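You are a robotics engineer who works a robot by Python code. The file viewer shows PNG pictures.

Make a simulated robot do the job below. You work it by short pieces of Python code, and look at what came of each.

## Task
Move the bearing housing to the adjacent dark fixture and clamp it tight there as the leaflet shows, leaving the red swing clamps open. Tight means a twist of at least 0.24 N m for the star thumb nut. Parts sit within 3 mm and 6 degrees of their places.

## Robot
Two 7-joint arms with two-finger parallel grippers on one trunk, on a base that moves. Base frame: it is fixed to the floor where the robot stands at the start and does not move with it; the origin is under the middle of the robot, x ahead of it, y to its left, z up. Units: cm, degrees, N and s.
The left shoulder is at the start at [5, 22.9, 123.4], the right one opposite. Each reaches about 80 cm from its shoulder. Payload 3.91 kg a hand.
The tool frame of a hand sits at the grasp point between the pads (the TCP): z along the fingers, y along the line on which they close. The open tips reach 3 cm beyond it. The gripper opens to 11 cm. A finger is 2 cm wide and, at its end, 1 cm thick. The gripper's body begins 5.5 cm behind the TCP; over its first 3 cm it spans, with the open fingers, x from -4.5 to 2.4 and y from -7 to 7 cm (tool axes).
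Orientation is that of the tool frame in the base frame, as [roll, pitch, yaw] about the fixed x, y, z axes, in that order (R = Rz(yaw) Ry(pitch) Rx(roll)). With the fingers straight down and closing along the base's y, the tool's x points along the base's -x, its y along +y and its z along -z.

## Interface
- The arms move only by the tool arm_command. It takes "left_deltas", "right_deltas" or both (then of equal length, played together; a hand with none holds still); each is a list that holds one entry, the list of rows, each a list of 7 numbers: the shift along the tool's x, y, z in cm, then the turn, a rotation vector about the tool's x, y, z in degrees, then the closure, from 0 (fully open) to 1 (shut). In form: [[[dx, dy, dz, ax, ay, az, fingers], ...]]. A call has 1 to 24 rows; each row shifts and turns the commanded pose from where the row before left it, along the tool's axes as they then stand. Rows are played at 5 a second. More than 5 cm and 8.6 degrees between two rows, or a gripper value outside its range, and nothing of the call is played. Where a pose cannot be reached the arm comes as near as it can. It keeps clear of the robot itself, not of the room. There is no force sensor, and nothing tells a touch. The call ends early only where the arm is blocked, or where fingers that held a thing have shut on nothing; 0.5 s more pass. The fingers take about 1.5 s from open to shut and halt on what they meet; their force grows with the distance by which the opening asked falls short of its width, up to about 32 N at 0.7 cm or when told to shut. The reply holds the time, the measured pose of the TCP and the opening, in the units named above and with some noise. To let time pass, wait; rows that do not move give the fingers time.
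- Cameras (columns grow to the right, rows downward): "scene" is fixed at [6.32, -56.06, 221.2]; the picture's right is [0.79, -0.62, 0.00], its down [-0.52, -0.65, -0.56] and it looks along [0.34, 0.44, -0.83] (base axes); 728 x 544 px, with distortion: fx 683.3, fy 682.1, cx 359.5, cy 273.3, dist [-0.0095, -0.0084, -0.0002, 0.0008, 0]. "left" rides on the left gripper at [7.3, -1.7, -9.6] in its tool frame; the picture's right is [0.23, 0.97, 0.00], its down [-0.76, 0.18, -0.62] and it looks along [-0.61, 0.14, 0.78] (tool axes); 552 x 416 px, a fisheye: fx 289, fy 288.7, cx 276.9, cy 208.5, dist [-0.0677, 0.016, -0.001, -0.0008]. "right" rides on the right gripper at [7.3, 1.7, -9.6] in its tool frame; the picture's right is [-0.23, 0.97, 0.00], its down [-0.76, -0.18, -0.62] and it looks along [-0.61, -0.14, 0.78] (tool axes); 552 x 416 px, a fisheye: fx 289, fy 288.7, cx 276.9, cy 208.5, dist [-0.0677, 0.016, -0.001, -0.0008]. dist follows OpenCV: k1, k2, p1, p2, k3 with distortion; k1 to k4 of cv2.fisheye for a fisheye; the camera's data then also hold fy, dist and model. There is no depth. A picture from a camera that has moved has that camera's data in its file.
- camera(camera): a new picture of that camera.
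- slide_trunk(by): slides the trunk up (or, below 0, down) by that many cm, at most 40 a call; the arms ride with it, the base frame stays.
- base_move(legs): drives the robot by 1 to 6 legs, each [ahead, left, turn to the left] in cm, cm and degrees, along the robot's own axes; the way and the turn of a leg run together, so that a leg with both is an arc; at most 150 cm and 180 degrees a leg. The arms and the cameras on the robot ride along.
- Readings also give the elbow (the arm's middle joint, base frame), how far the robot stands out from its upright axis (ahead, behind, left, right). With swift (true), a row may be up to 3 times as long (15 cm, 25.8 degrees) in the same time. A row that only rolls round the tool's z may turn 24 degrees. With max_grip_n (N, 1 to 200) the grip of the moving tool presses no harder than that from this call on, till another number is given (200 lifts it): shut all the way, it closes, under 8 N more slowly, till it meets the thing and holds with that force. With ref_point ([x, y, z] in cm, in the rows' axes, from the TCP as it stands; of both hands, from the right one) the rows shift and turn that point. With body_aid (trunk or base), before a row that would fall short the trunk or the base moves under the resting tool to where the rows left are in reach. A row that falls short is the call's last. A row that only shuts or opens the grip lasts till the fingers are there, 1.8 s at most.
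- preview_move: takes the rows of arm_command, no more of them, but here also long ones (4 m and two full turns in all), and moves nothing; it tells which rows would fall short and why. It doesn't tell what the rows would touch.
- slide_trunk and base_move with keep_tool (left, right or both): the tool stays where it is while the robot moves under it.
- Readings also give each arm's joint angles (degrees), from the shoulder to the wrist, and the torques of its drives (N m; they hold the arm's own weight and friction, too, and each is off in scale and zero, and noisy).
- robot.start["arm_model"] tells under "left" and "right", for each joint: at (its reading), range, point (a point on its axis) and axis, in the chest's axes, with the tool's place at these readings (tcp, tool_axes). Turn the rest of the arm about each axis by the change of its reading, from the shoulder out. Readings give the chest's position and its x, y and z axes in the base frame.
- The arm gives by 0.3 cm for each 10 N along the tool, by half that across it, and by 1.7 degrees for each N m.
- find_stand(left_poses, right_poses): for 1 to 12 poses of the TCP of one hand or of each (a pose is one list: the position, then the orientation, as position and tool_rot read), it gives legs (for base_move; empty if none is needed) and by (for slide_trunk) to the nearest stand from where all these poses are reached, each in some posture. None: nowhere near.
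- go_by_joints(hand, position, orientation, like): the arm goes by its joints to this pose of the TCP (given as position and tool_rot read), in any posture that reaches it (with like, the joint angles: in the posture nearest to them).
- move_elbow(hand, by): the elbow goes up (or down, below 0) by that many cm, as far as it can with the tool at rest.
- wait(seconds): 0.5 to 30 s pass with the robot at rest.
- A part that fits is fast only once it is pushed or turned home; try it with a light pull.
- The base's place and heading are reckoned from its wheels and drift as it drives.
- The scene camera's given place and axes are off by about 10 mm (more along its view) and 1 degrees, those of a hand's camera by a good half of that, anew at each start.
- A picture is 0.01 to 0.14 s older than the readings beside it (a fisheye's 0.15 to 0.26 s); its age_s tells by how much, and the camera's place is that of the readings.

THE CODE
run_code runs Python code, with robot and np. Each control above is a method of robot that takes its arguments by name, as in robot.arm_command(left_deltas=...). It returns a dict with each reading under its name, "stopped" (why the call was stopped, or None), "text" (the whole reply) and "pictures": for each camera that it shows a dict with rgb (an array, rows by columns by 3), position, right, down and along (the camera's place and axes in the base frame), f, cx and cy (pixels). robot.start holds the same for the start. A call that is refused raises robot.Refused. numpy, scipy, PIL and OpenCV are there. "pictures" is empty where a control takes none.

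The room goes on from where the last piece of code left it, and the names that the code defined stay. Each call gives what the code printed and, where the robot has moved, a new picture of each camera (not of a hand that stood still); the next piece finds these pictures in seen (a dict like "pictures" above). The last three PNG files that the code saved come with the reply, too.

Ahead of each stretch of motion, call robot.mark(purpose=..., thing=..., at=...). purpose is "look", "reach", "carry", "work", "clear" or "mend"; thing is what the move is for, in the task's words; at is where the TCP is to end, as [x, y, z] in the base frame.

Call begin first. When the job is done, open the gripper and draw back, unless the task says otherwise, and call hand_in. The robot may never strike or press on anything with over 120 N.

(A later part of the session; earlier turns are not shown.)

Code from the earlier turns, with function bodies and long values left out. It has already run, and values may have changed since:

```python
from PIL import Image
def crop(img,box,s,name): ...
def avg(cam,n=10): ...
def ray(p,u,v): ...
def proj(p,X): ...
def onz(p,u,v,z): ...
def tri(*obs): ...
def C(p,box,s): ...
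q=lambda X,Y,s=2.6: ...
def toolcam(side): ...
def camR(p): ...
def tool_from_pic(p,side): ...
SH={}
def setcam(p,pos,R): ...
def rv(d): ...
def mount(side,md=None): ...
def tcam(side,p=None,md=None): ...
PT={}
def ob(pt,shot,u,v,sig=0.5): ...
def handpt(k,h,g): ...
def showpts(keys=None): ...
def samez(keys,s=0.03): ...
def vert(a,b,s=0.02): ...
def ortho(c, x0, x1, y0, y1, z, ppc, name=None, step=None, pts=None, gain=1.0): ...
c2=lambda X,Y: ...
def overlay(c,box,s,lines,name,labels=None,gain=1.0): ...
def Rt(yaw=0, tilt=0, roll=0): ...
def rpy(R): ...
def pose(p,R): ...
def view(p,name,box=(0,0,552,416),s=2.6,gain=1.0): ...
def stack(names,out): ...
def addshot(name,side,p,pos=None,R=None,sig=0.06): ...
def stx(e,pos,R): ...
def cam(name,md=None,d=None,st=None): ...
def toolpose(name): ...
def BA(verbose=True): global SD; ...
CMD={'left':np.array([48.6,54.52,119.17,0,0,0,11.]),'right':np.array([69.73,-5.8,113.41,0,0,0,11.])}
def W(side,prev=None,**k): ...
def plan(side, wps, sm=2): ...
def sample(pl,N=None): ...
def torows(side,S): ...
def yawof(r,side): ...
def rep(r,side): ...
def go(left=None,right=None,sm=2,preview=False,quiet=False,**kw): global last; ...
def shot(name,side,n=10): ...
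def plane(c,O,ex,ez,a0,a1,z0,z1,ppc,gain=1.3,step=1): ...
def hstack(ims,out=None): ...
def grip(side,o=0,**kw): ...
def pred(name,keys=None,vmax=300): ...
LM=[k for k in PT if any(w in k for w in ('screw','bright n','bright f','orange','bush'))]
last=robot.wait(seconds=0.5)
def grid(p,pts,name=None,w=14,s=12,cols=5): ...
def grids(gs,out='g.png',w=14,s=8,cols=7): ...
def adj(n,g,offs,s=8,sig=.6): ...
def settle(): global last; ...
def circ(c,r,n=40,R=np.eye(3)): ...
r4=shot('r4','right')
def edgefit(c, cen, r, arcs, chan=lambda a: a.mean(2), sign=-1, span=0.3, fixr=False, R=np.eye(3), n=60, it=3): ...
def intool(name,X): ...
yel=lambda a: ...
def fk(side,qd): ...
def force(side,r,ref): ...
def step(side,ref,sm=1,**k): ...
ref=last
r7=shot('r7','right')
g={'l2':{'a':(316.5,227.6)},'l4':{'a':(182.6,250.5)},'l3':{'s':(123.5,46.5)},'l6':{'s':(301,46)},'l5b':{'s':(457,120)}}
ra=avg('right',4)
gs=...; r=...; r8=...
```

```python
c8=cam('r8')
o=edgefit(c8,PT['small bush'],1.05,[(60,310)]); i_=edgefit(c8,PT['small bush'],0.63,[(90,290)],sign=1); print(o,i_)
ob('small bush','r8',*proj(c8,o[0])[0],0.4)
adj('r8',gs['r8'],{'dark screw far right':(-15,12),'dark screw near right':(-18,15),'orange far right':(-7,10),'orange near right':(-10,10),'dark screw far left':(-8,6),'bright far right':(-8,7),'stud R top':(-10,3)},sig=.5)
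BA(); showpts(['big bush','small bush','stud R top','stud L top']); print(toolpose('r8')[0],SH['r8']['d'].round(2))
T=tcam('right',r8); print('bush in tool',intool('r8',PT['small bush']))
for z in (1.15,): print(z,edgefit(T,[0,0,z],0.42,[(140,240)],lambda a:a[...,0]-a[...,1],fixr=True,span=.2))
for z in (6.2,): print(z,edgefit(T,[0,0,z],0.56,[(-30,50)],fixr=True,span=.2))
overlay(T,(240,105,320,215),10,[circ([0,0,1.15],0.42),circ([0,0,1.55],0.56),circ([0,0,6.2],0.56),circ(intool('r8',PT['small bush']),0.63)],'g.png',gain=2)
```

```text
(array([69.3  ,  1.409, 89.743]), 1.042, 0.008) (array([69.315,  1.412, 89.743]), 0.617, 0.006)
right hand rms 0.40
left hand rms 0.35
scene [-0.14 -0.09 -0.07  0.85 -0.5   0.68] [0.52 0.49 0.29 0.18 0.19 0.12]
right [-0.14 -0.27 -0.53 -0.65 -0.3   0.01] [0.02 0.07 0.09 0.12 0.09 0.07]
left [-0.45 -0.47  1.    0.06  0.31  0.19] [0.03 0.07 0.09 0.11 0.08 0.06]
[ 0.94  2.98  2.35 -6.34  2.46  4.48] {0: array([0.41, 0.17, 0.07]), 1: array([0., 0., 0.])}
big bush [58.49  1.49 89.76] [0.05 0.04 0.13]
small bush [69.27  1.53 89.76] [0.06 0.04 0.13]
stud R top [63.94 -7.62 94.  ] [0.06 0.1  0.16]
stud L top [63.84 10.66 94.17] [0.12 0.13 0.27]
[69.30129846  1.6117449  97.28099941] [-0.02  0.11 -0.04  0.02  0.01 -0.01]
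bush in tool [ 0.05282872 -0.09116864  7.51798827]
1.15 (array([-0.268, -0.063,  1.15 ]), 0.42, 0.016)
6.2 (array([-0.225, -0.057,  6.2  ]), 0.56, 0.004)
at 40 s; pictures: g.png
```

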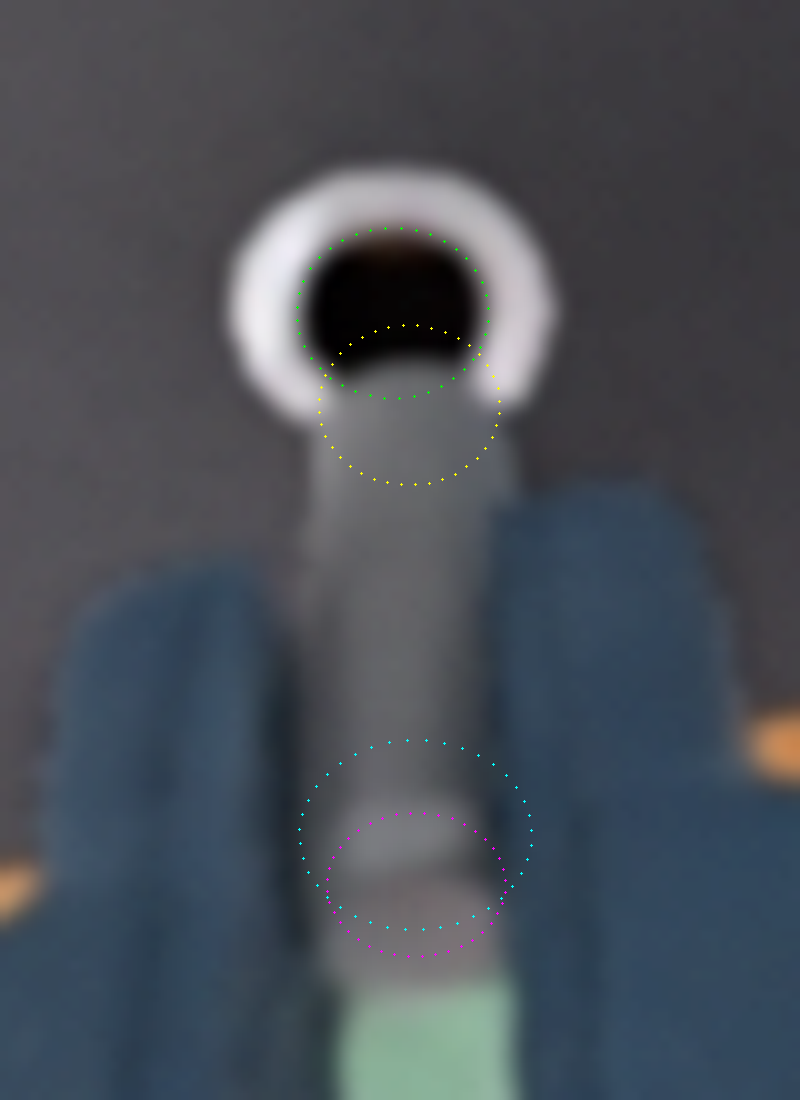

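```python
s3=avg('scene',16); addshot('s3','scene',s3); p,R=toolpose('r8')
ims=[overlay(cam('s3'),(408,262,444,310),16,[circ(p+R@[x,-.05,z],0.42,16),[p+R@[x,-.05,z] for z in (2,3,4,5,6)],circ(PT['small bush'],1.04,16)],None,gain=2) for x,z in ((-0.24,6.6),(-0.05,6.3))]
hstack(ims,'s.png')
hstack([overlay(tcam('right',im),(170,100,360,220),4.2,[circ([0,0,1.15],0.42,12),circ([0,0,4.65],0.6,12)],None,gain=2) for im in (r4,ra)],'g.png')
for nme,im in (('r4',r4),('ra',ra)): print(nme,tool_from_pic(im,'right')[0].round(2))
```

```text
r4 [ 75.09 -25.27  92.35]
ra [ 75.02 -29.74  92.34]
at 40 s; pictures: s.png, g.png
```

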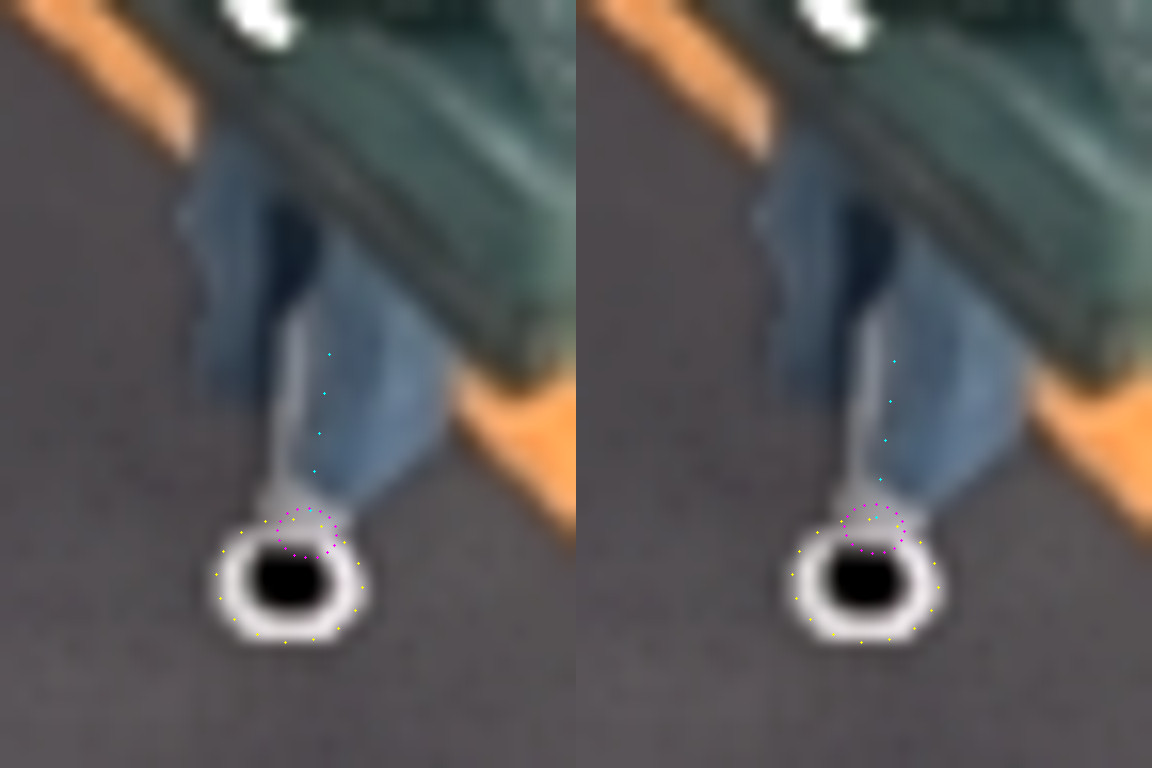

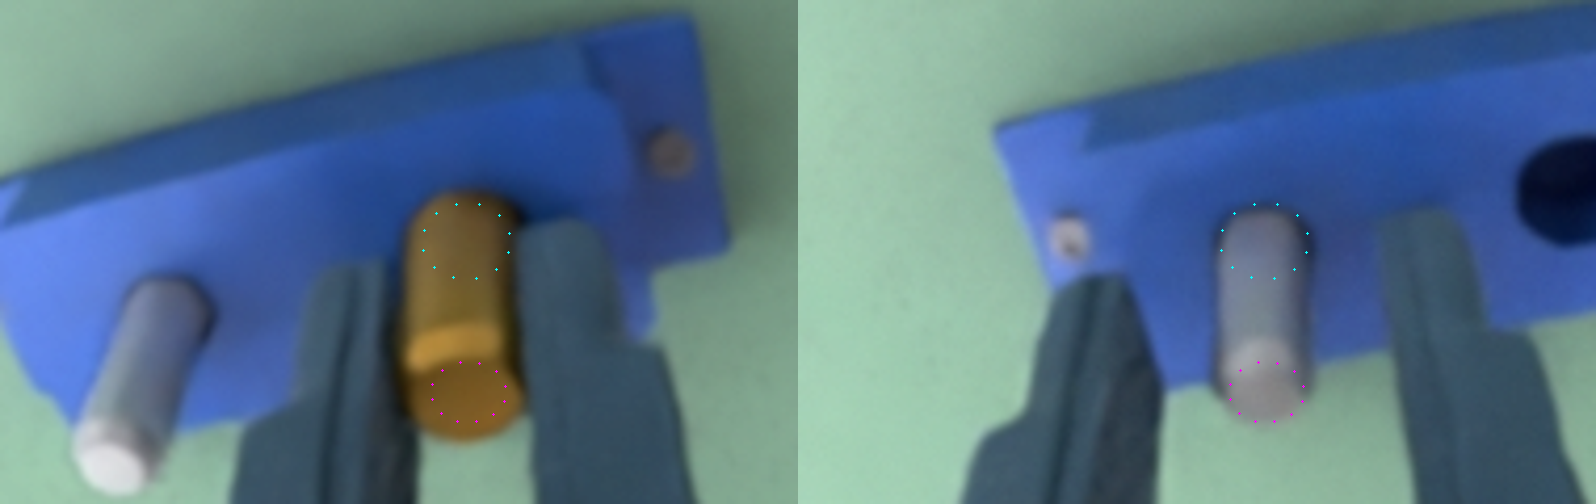

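```python
ref=last
robot.mark(purpose='work',thing='steel pin into the far bush',at=[69.12,1.55,93.6])
r=go(right=[dict(p=[69.12,1.55,96.7],v=0.6),dict(z=95.1,v=0.6)],sm=1,quiet=True); F_=force('right',r,ref); print(F_,np.array(r['right_position'])-CMD['right'][:3])
if F_[2]>-7:
    for z in (93.5,93.2,92.95):
        F_=step('right',ref,z=z)
        if F_[2]<-11: break
r9=shot('r9','right'); view(r9,'r.png',(200,100,360,230),6,1.7)
```

```text
[-1.8  1.1 -2.6] [ 0.   -0.04  0.05]
cmd [69.12  1.55 93.5   0.  ] err [0.03 0.01 0.22] [0.  0.2 0.1] F [-1.3  1.3 -6.8] t7 -0.17 open 1.04
cmd [69.12  1.55 93.2   0.  ] err [0.03 0.02 0.52] [0.  0.2 0. ] F [  0.3   2.5 -14.5] t7 -0.21 open 1.04
r9 pic-cmd [array([-0.06,  0.02,  0.57])] read-cmd [0.03 0.02 0.52] rot [ 0.03 -0.21 -0.03]
at 43 s; pictures: scene, right, r.png
```

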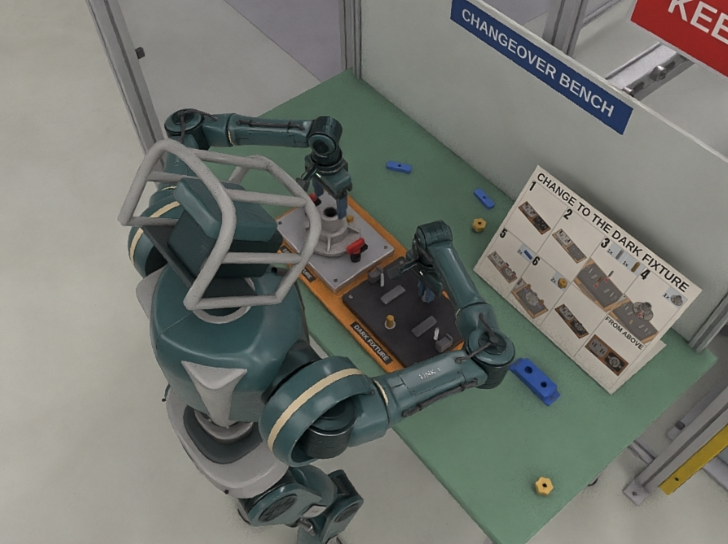

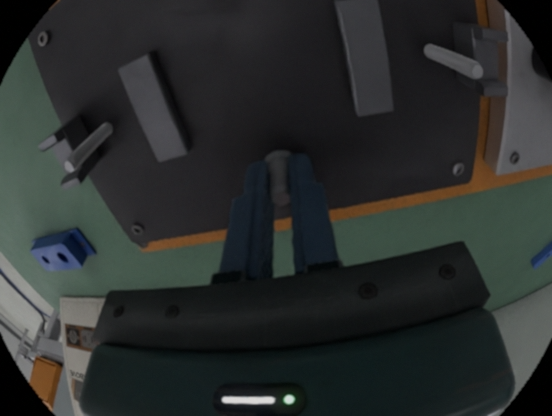

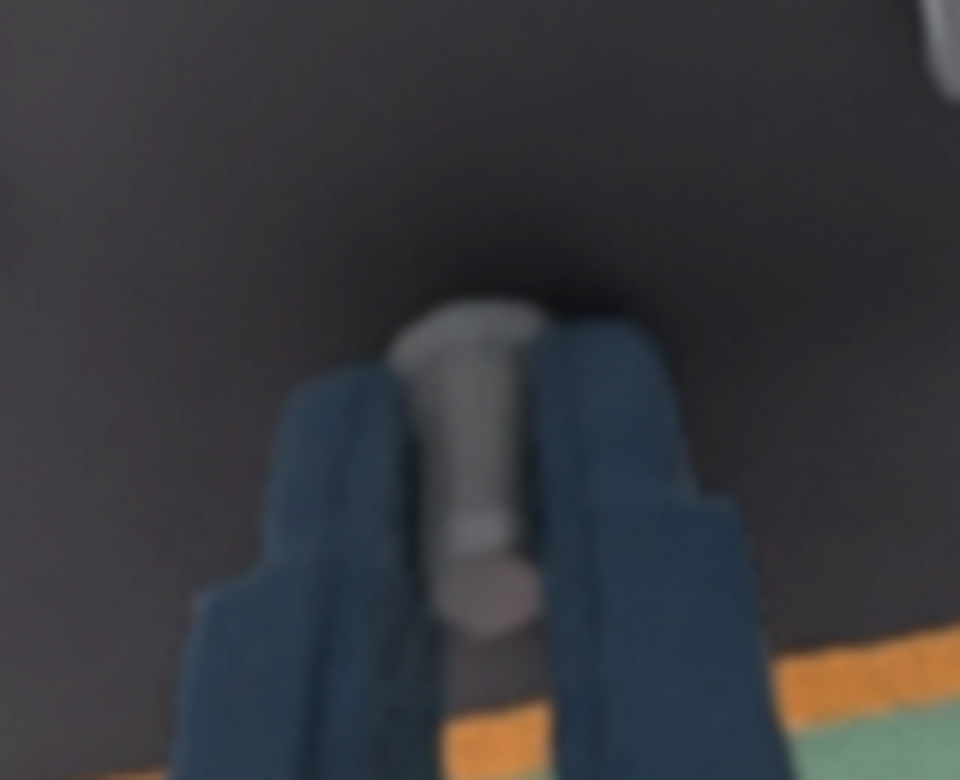

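```python
robot.mark(purpose='clear',thing='steel pin',at=[59.2,-44.6,99])
r=go(right=[dict(z=93.72,n=1),dict(o=3,n=2)],sm=0,quiet=True)
mv=[dict(z=101,v=3.5),dict(p=[65,-22,103],yaw=-5,o=5),dict(p=[59.2,-44.6,99],yaw=-20,o=6)]
go(right=mv,preview=True); r=go(right=mv); settle()
r10=shot('r10','right'); s4=avg('scene',16); addshot('s4','scene',s4)
c=cam('l6'); ht=PT['housing top']; print(ht)
for n in ('l6','l2','l3','l5b'):
    e=edgefit(cam(n),ht,1.65,[(0,360)],sign=1,span=.2); print(n,e); ob('housing top',n,*proj(cam(n),e[0])[0],0.5)
BA(False); ht=PT['housing top']; print(ht)
LL=[circ(ht,2.35,60),circ([ht[0],ht[1],94.7],3.4,60),circ([ht[0],ht[1],91.8],7,90),circ([ht[0]-5.4,ht[1]-.05,91.8],.68,20),circ([ht[0]+5.4,ht[1]+.05,91.8],.88,20),circ([ht[0],ht[1],90.6],7,90)]
stack([hstack([overlay(cam('l6'),(170,10,390,220),3.5,LL,None,gain=1.3),overlay(cam('l2'),(170,100,390,310),3.5,LL,None,gain=1.3)]),hstack([overlay(cam('l3'),(20,5,270,255),3.08,LL,None,gain=1.3),overlay(cam('l5b'),(290,65,540,315),3.08,LL,None,gain=1.3)])],'g.png')
```

```text
16 every row is in reach
right cmd [ 59.2 -44.6  99.  -20.    0.    0.    6. ] err [ 0.12 -0.2   0.01] [0.1 0.3 0.2] open 5.96 
   q [74.0, 87.2, -82.8, 102.2, -92.7, 81.3, -144.8] tq [7.63, 2.18, 8.71, 0.83, 0.15, 0.04, -0.14] stop None
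r10 pic-cmd [array([ 0.19, -0.43,  0.  ])] read-cmd [ 0.13 -0.2   0.02] rot [ 0.05 -0.34  0.01]
[63.67557342 29.53233351 98.52105158]
l6 (array([63.63 , 29.351, 98.521]), 1.623, 0.042)
l2 (array([63.848, 29.465, 98.521]), 1.638, 0.036)
l3 (array([63.63 , 29.569, 98.521]), 1.585, 0.039)
l5b (array([63.646, 29.417, 98.521]), 1.564, 0.034)
[63.69758976 29.41542019 98.46007315]
at 49 s; pictures: scene, right, g.png
```

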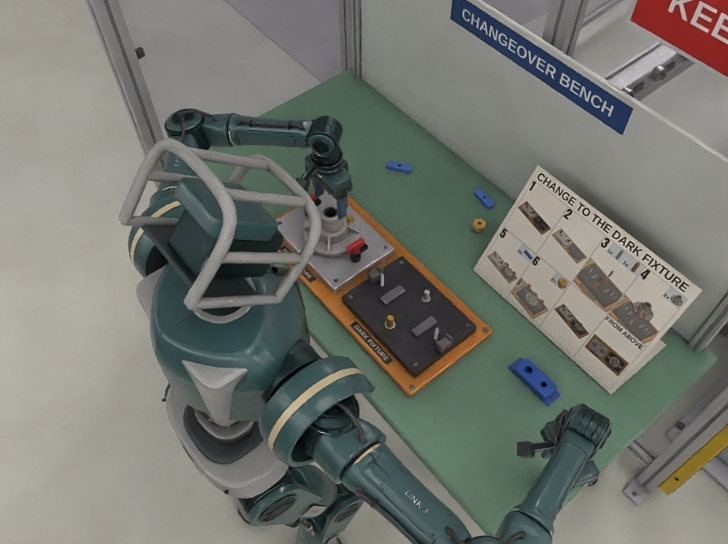

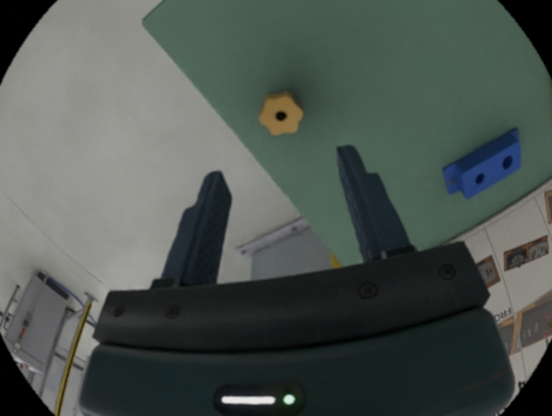

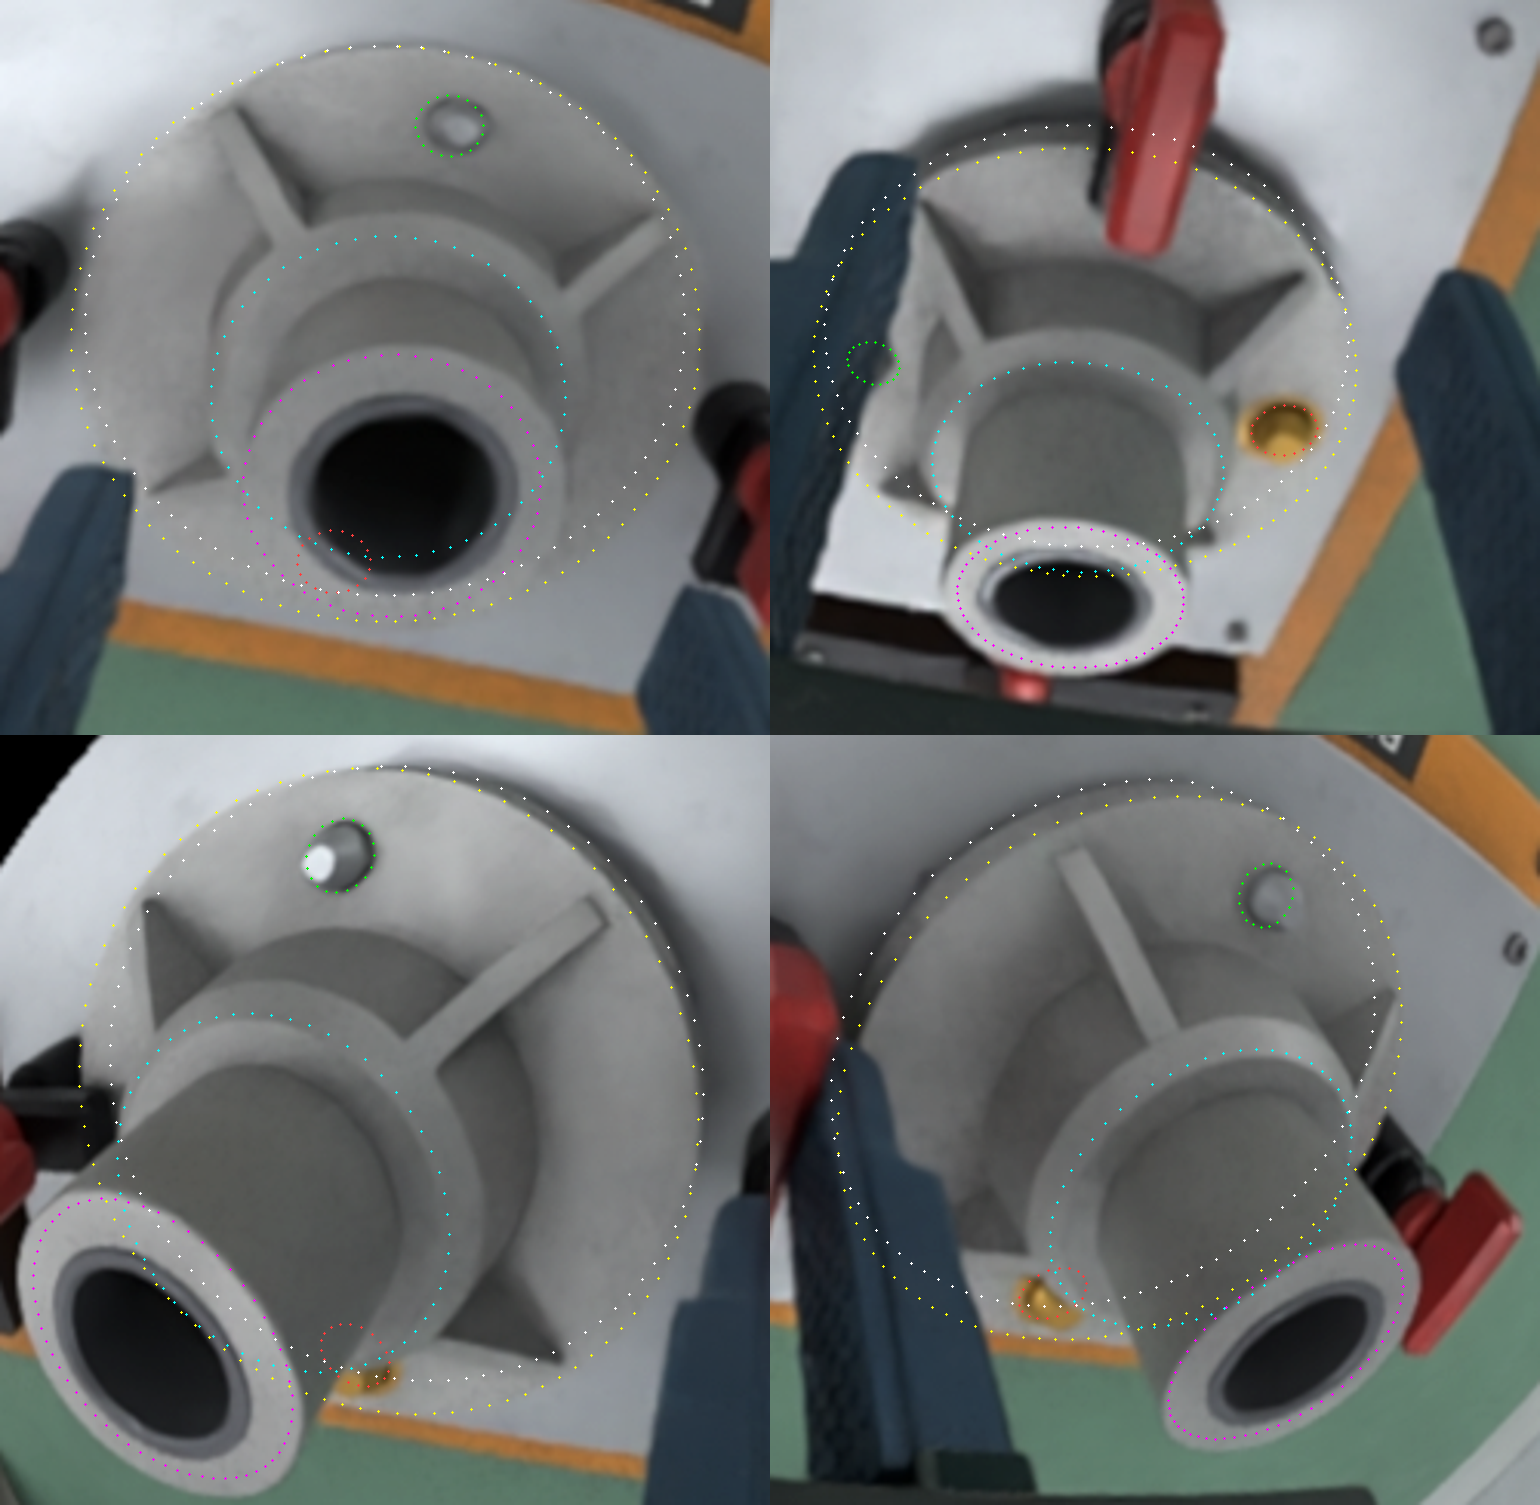

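```python
robot.mark(purpose='reach',thing='bearing housing',at=[63.62,29.47,98.2])
r=go([dict(p=[63.62,29.47,98.2],v=2.2)]); ref0=r
r=grip('left'); print(force('left',r,ref0))
l7=shot('l7','left'); view(l7,'l.png',(0,0,552,310),2.6,1.3)
mv=[dict(z=101,v=1.0),dict(z=106.5,v=2.5),dict(p=[63.88,1.51,106.5],yaw=-179.5),dict(z=101.5,v=1.8)]
go(mv,preview=True)
```

```text
left cmd [63.62 29.47 98.2   0.5   0.    0.    7.5 ] err [ 0.13  0.06 -0.04] [ 0.3  0.1 -0.1] open 7.45 
   q [69.5, 59.2, -76.7, 111.4, 78.8, -89.5, 51.6] tq [9.48, 2.32, 5.62, 1.52, -0.05, 0.05, 0.03] stop None
left cmd [63.62 29.47 98.2   0.5   0.    0.    0.  ] err [ 0.12  0.06 -0.05] [0.2 0.1 0. ] open 5.19 
   q [69.5, 59.2, -76.7, 111.4, 78.7, -89.6, 51.7] tq [10.97, 2.59, 6.74, 1.11, -0.09, -0.13, 0.01] stop None
[0.  0.9 3.8]
l7 pic-cmd [array([0.01, 0.15, 0.1 ])] read-cmd [ 0.12  0.06 -0.05] rot [ 0.05 -0.06  0.3 ]
32 every row is in reach
at 52 s; pictures: scene, left, l.png
```

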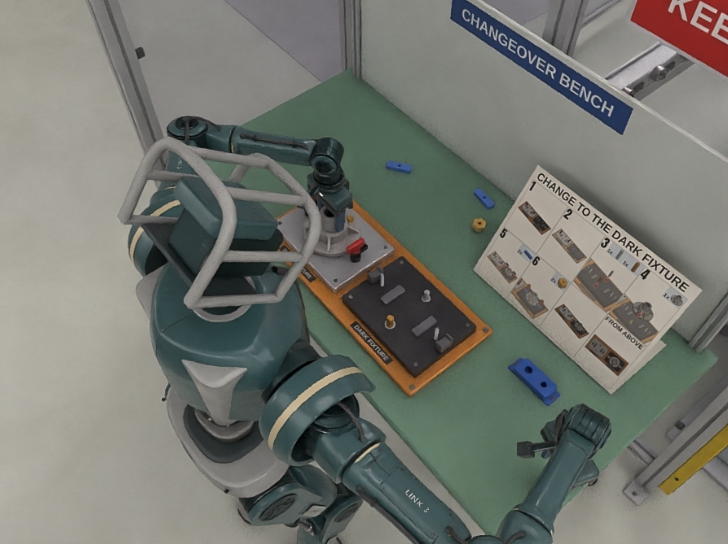

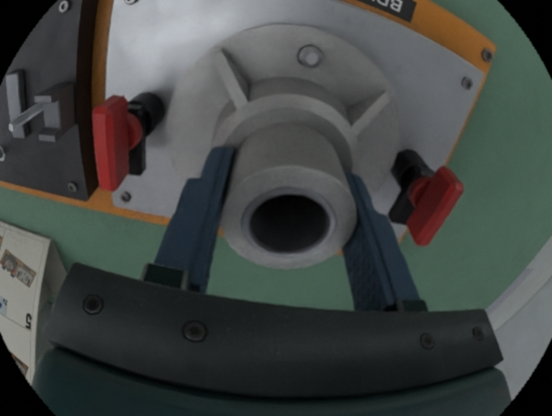

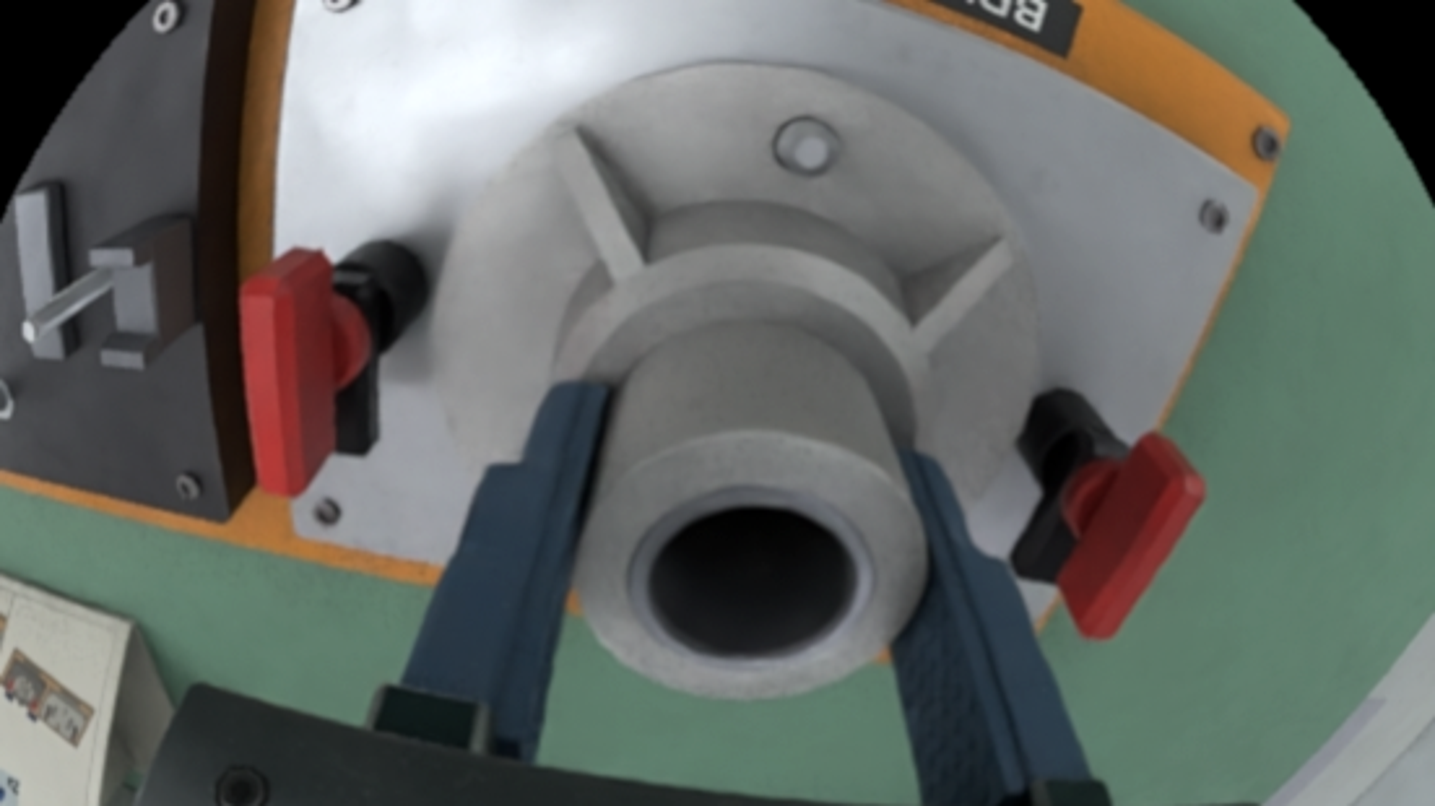

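```python
robot.mark(purpose='carry',thing='bearing housing',at=[63.88,1.51,101.6])
r=go([dict(z=100.5,v=1.0),dict(z=106,v=2.5)],sm=1.5); print(force('left',r,ref0))
pa=avg('left',3)
if r['left_opening']>5:
    r=go([dict(p=[63.7,24,107],yaw=-25),dict(p=[63.88,1.51,106.5],yaw=-165),dict(z=104.3,yaw=-179.5)],sm=2)
    r=go([dict(z=101.6,v=1.8)],sm=1.5); settle()
    l8=shot('l8','left'); view(l8,'l.png',(0,0,552,310),2.6,1.3)
    gs={'l7':pred('l7',LM+['stud L top'],270),'l8':pred('l8',LM+['stud R top','stud L top'],290)}; grids(gs)
```

```text
left cmd [ 63.62  29.47 106.     0.5    0.     0.     0.  ] err [ 0.01  0.07 -0.03] [ 0.2 -0.   0. ] open 5.19 
   q [76.9, 59.2, -70.9, 112.6, 86.7, -99.7, 52.7] tq [13.2, 1.19, 8.58, 1.05, -0.05, -0.09, 0.04] stop None
[0.2 0.  9.7]
left cmd [  63.88    1.51  104.3  -179.5     0.      0.      0.  ] err [ 0.27 -0.08 -0.07] [ 0.  -0.  -0.2] open 5.19 
   q [83.1, 12.0, -81.9, 93.5, 83.7, -97.2, -98.9] tq [16.88, -0.89, 9.04, 1.12, -0.14, -0.07, 0.05] stop None
left cmd [  63.88    1.51  101.6  -179.5     0.      0.      0.  ] err [ 0.11 -0.01 -0.23] [ 0.1 -0.  -0.1] open 5.19 
   q [80.5, 12.3, -83.8, 93.4, 81.0, -94.8, -99.2] tq [16.45, -0.57, 8.87, 1.29, -0.03, -0.12, 0.01] stop None
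l8 pic-cmd [array([0.08, 0.05, 0.02])] read-cmd [ 0.11  0.01 -0.21] rot [0.2  0.19 0.17]
at 62 s; pictures: scene, left, l.png, g.png
```

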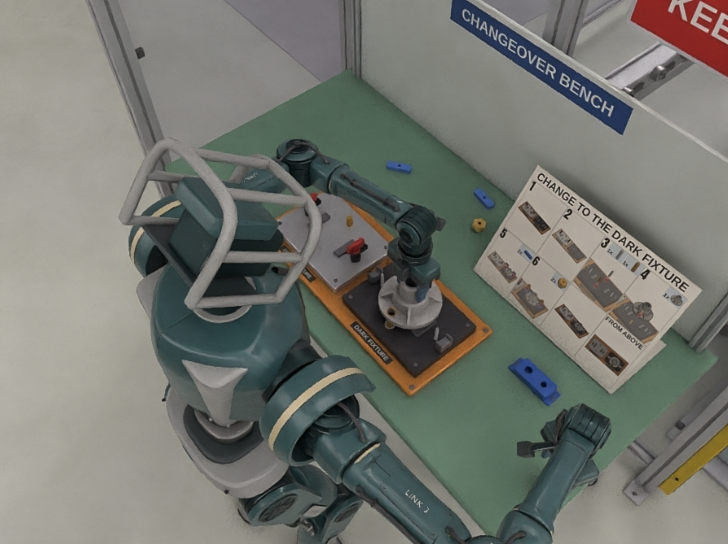

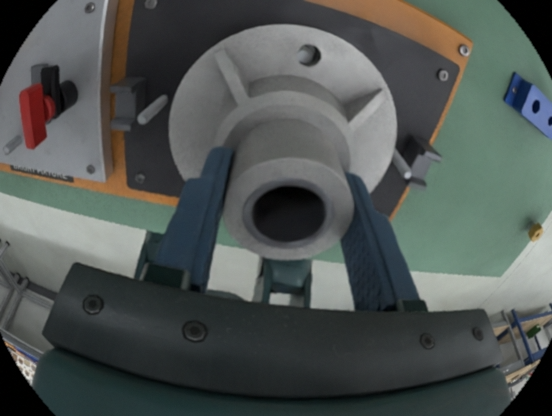

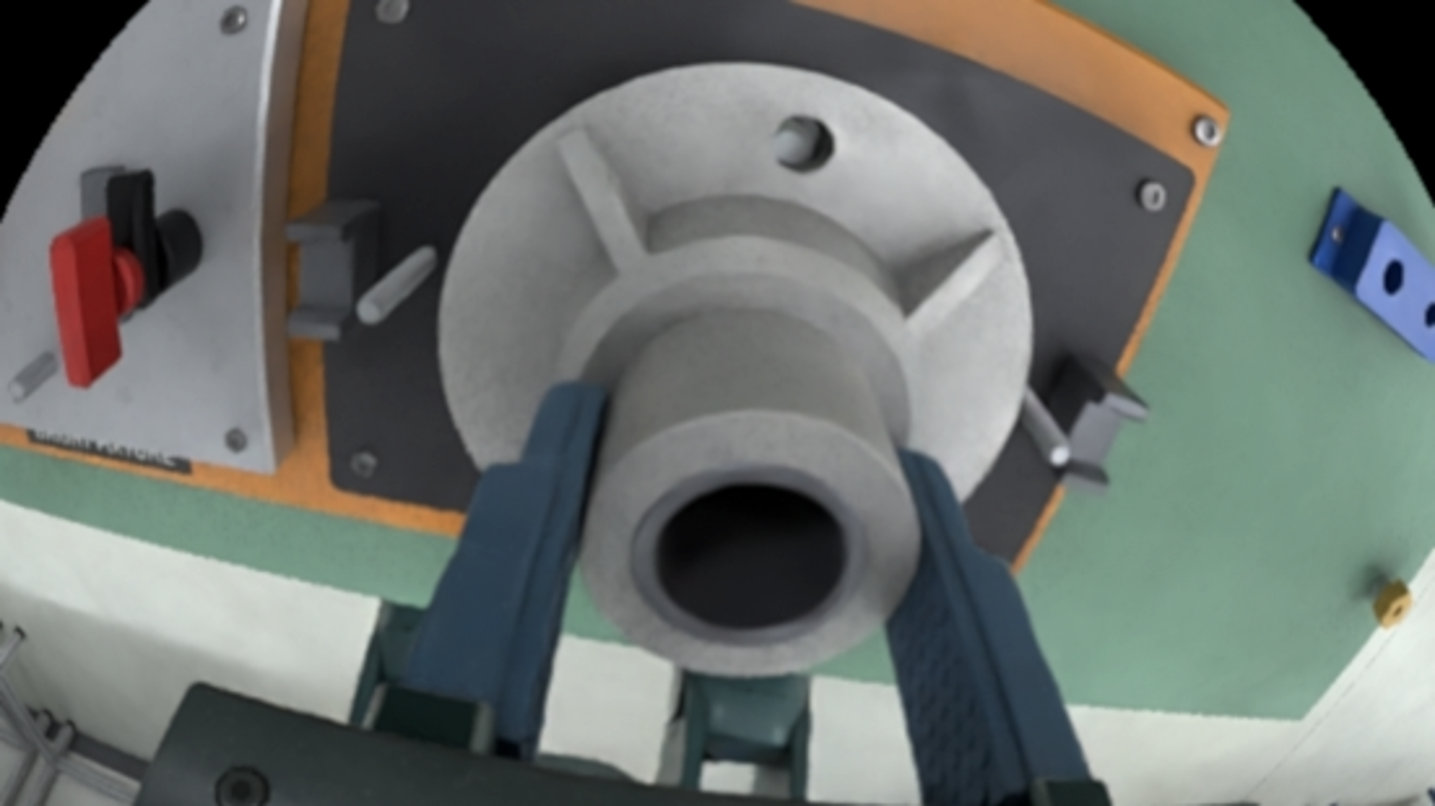

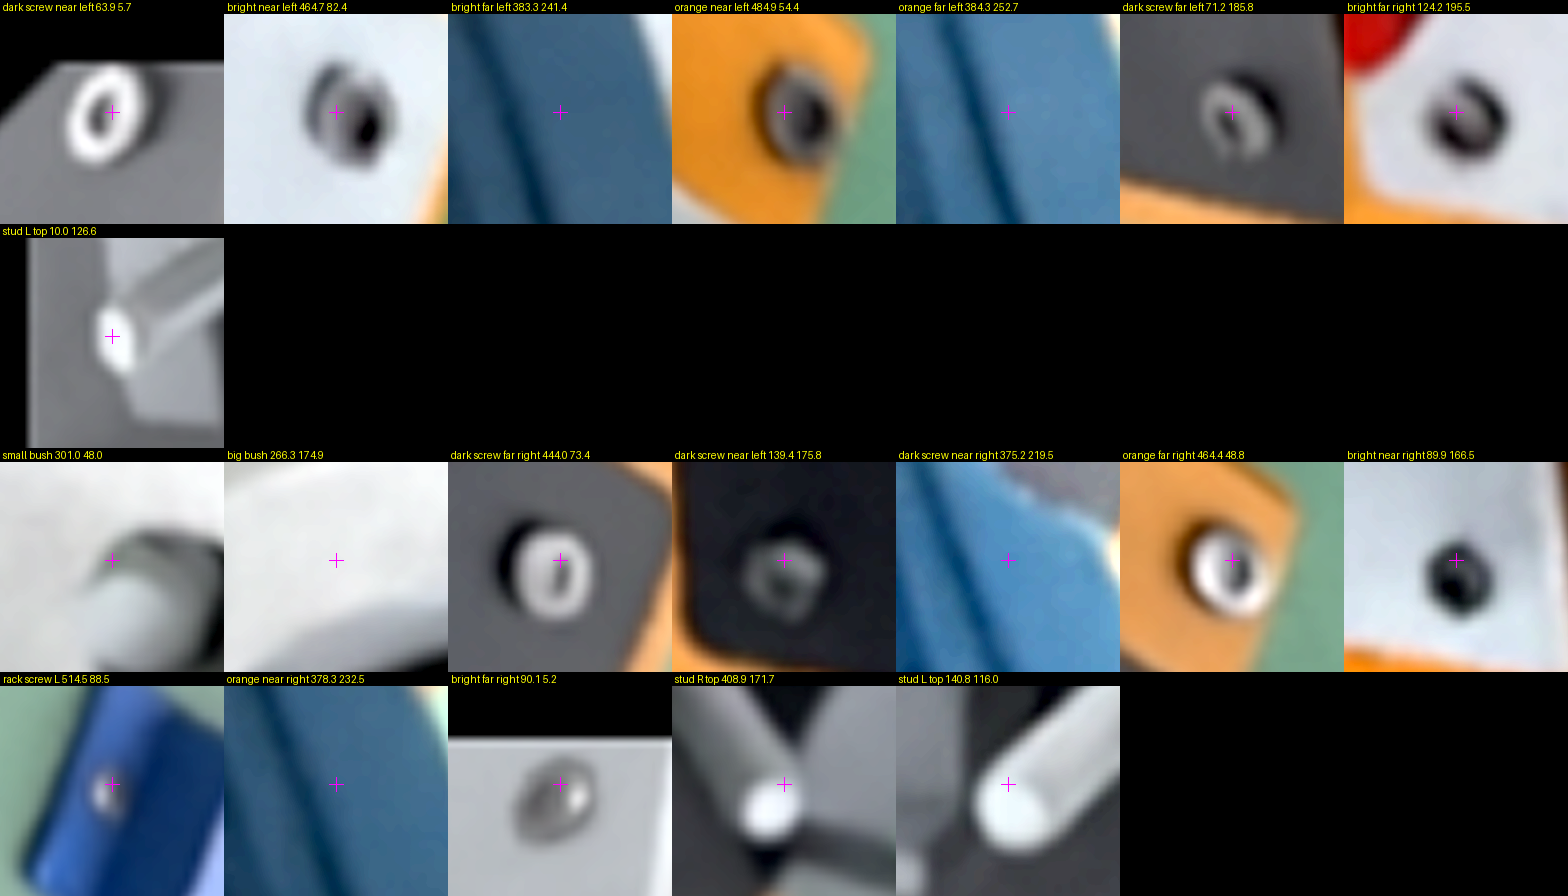

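```python
adj('l7',gs['l7'],{'dark screw near left':(-7,1),'bright near left':(15,4),'orange near left':(17,4),'dark screw far left':(6,10),'bright far right':(10,8),'stud L top':(4,4)},sig=.5)
adj('l8',gs['l8'],{'dark screw far right':(-7,15),'dark screw near left':(2,18),'orange far right':(-3,11),'bright near right':(3,20),'rack screw L':(-1,8),'bright far right':(-4,15),'stud R top':(-16,26),'stud L top':(4,27)},sig=.5)
BA(); showpts(['big bush','small bush','stud R top','stud L top']); print(toolpose('l8')[0],SH['l8']['d'].round(2),toolpose('l7')[0])
for k in ('small bush','big bush'): print(k,intool('l8',PT[k]+[0,0,3]).round(2))
for nme,im,dz in (('l7',l7,0),('pa',pa,0.1),('pa',pa,0.3),('l8',l8,0.2),('l8',l8,0.3)):
    T=tcam('left',im)
    print(nme,dz,'ring',edgefit(T,[0,0,-0.25+dz],1.8,[(0,360)],sign=1,span=.12),'hole',edgefit(T,[5.4,0,6.45+dz],.66,[(-30,190)],sign=1,span=.2),'flange',edgefit(T,[0,0,6.45+dz],7,[(-110,110)],sign=-1,span=.25))
T=tcam('left',l8)
overlay(T,(270,20,350,90),12,[circ(intool('l8',PT['small bush']+[0,0,3]),0.42),circ(intool('l8',PT['small bush']+[0,0,2.6]),0.6)],'g.png',gain=1.2)
s5=avg('scene',16); addshot('s5','scene',s5); view(s5,'s.png',(365,270,455,350),12,1.5)
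```

```text
right hand rms 0.48
left hand rms 0.48
scene [-0.22 -0.06 -0.05  0.86 -0.49  0.65] [0.51 0.48 0.28 0.17 0.19 0.12]
right [-0.14 -0.28 -0.59 -0.68 -0.27  0.  ] [0.02 0.07 0.09 0.11 0.09 0.07]
left [-0.45 -0.48  0.94  0.07  0.27  0.21] [0.03 0.07 0.09 0.09 0.07 0.06]
[ 0.95  2.98  2.36 -6.37  2.47  4.5 ] {0: array([0.42, 0.19, 0.08]), 1: array([0., 0., 0.])}
big bush [58.42  1.5  89.84] [0.05 0.04 0.12]
small bush [69.2   1.55 89.85] [0.05 0.04 0.12]
stud R top [63.85 -7.51 94.18] [0.05 0.07 0.13]
stud L top [63.75 10.65 94.19] [0.05 0.05 0.12]
[ 64.06872209   1.54207206 101.49975759] [ 0.09  0.   -0.   -0.01 -0.01 -0.02] [63.67310622 29.49422182 98.15537387]
small bush [5.16 0.08 8.64]
big bush [-5.62  0.01  8.67]
l7 0 ring (array([-0.026,  0.032, -0.25 ]), 1.72, 0.039) hole (array([5.487, 0.118, 6.45 ]), 0.664, 0.012) flange (array([0.075, 0.007, 6.45 ]), 6.978, 0.056)
pa 0.1 ring (array([-0.052, -0.009, -0.15 ]), 1.75, 0.039) hole (array([5.471, 0.043, 6.55 ]), 0.65, 0.01) flange (array([-0.106,  0.01 ,  6.55 ]), 7.089, 0.049)
pa 0.3 ring (array([-0.11 ,  0.091,  0.05 ]), 1.753, 0.05) hole (array([5.451, 0.071, 6.75 ]), 0.659, 0.01) flange (array([-0.201,  0.037,  6.75 ]), 7.184, 0.049)
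l8 0.2 ring (array([ 0.112, -0.004, -0.05 ]), 1.781, 0.011) hole (array([5.486, 0.031, 6.65 ]), 0.618, 0.005) flange (array([ 0.135, -0.012,  6.65 ]), 6.939, 0.006)
l8 0.3 ring (array([0.031, 0.02 , 0.05 ]), 1.802, 0.011) hole (array([5.476, 0.045, 6.75 ]), 0.622, 0.005) flange (array([0.09 , 0.002, 6.75 ]), 6.984, 0.006)
at 62 s; pictures: g.png, s.png
```

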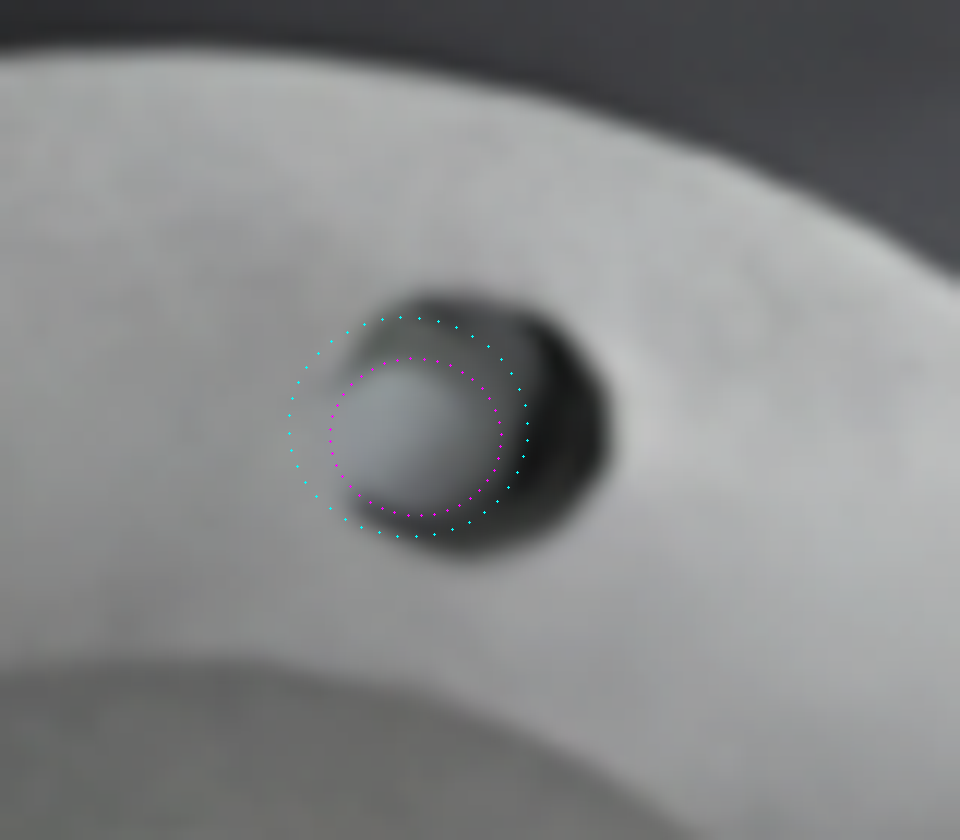

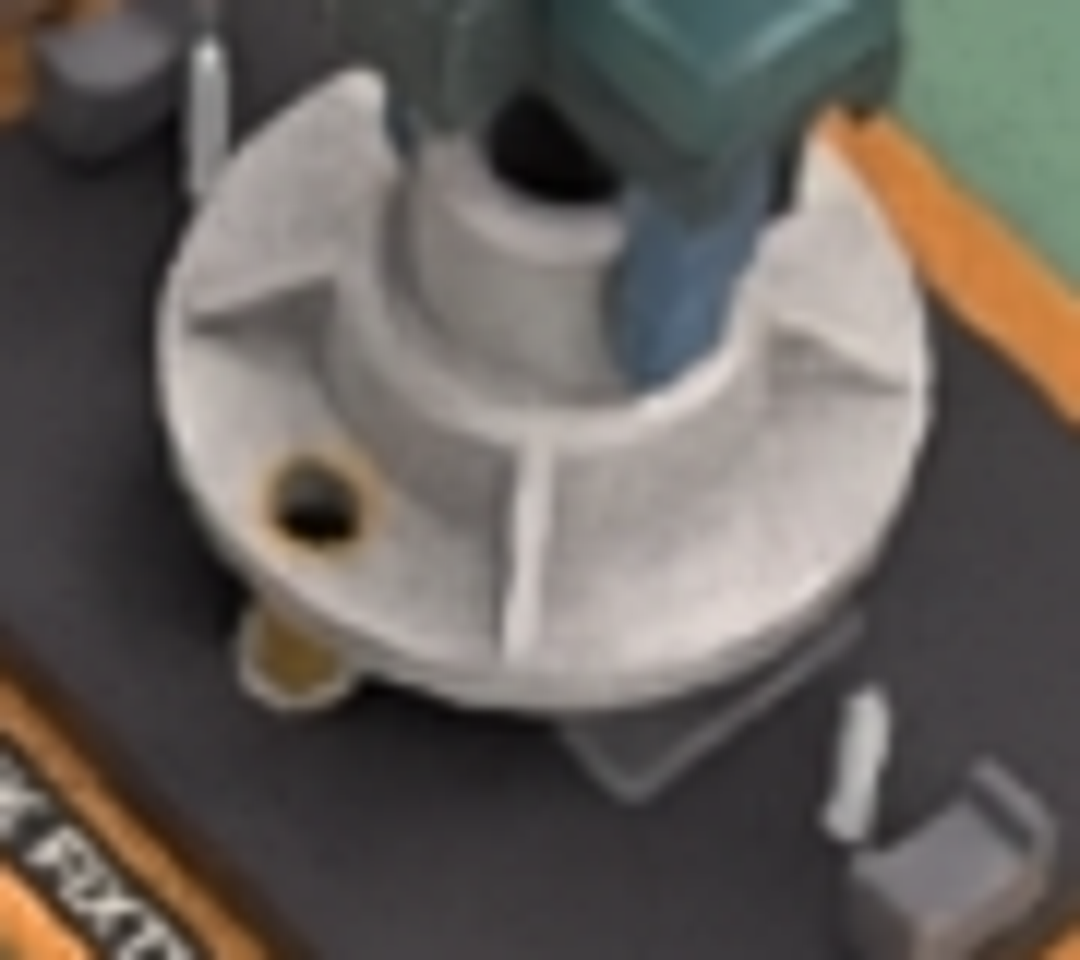

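```python
ref=last
robot.mark(purpose='carry',thing='bearing housing onto the pins of the dark fixture',at=[63.57,1.49,98.3])
r=go([dict(p=[63.57,1.49,101.3],v=0.45),dict(z=99.9,v=0.5)],sm=1,quiet=True); F_=force('left',r,ref); print(F_,np.array(r['left_position'])-CMD['left'][:3])
pa=avg('left',4)
if F_[2]>-7:
    for z in (98.6,98.2,97.95):
        F_=step('left',ref,z=z)
        if F_[2]<-12: break
l9=shot('l9','left')
hstack([Image.fromarray(p['rgb']).crop((150,0,420,280)).resize((810,840),Image.BICUBIC) for p in (pa,l9)],'l.png')
```

```text
[-0.5 -0.2  0. ] [-0.06 -0.13 -0.03]
cmd [  63.57    1.49   98.6  -179.5 ] err [ 0.03 -0.06  0.21] [ 0.1 -0.   0. ] F [ 0.8 -0.6 -6.1] t7 0.0 open 5.19
cmd [  63.57    1.49   98.2  -179.5 ] err [ 0.12 -0.07  0.67] [ 0.1 -0.   0. ] F [ -0.2  -3.5 -15.3] t7 -0.04 open 5.19
l9 pic-cmd [array([-0.07, -0.05,  0.68])] read-cmd [ 0.12 -0.07  0.67] rot [-0.    0.07  0.18]
at 65 s; pictures: scene, left, l.png
```

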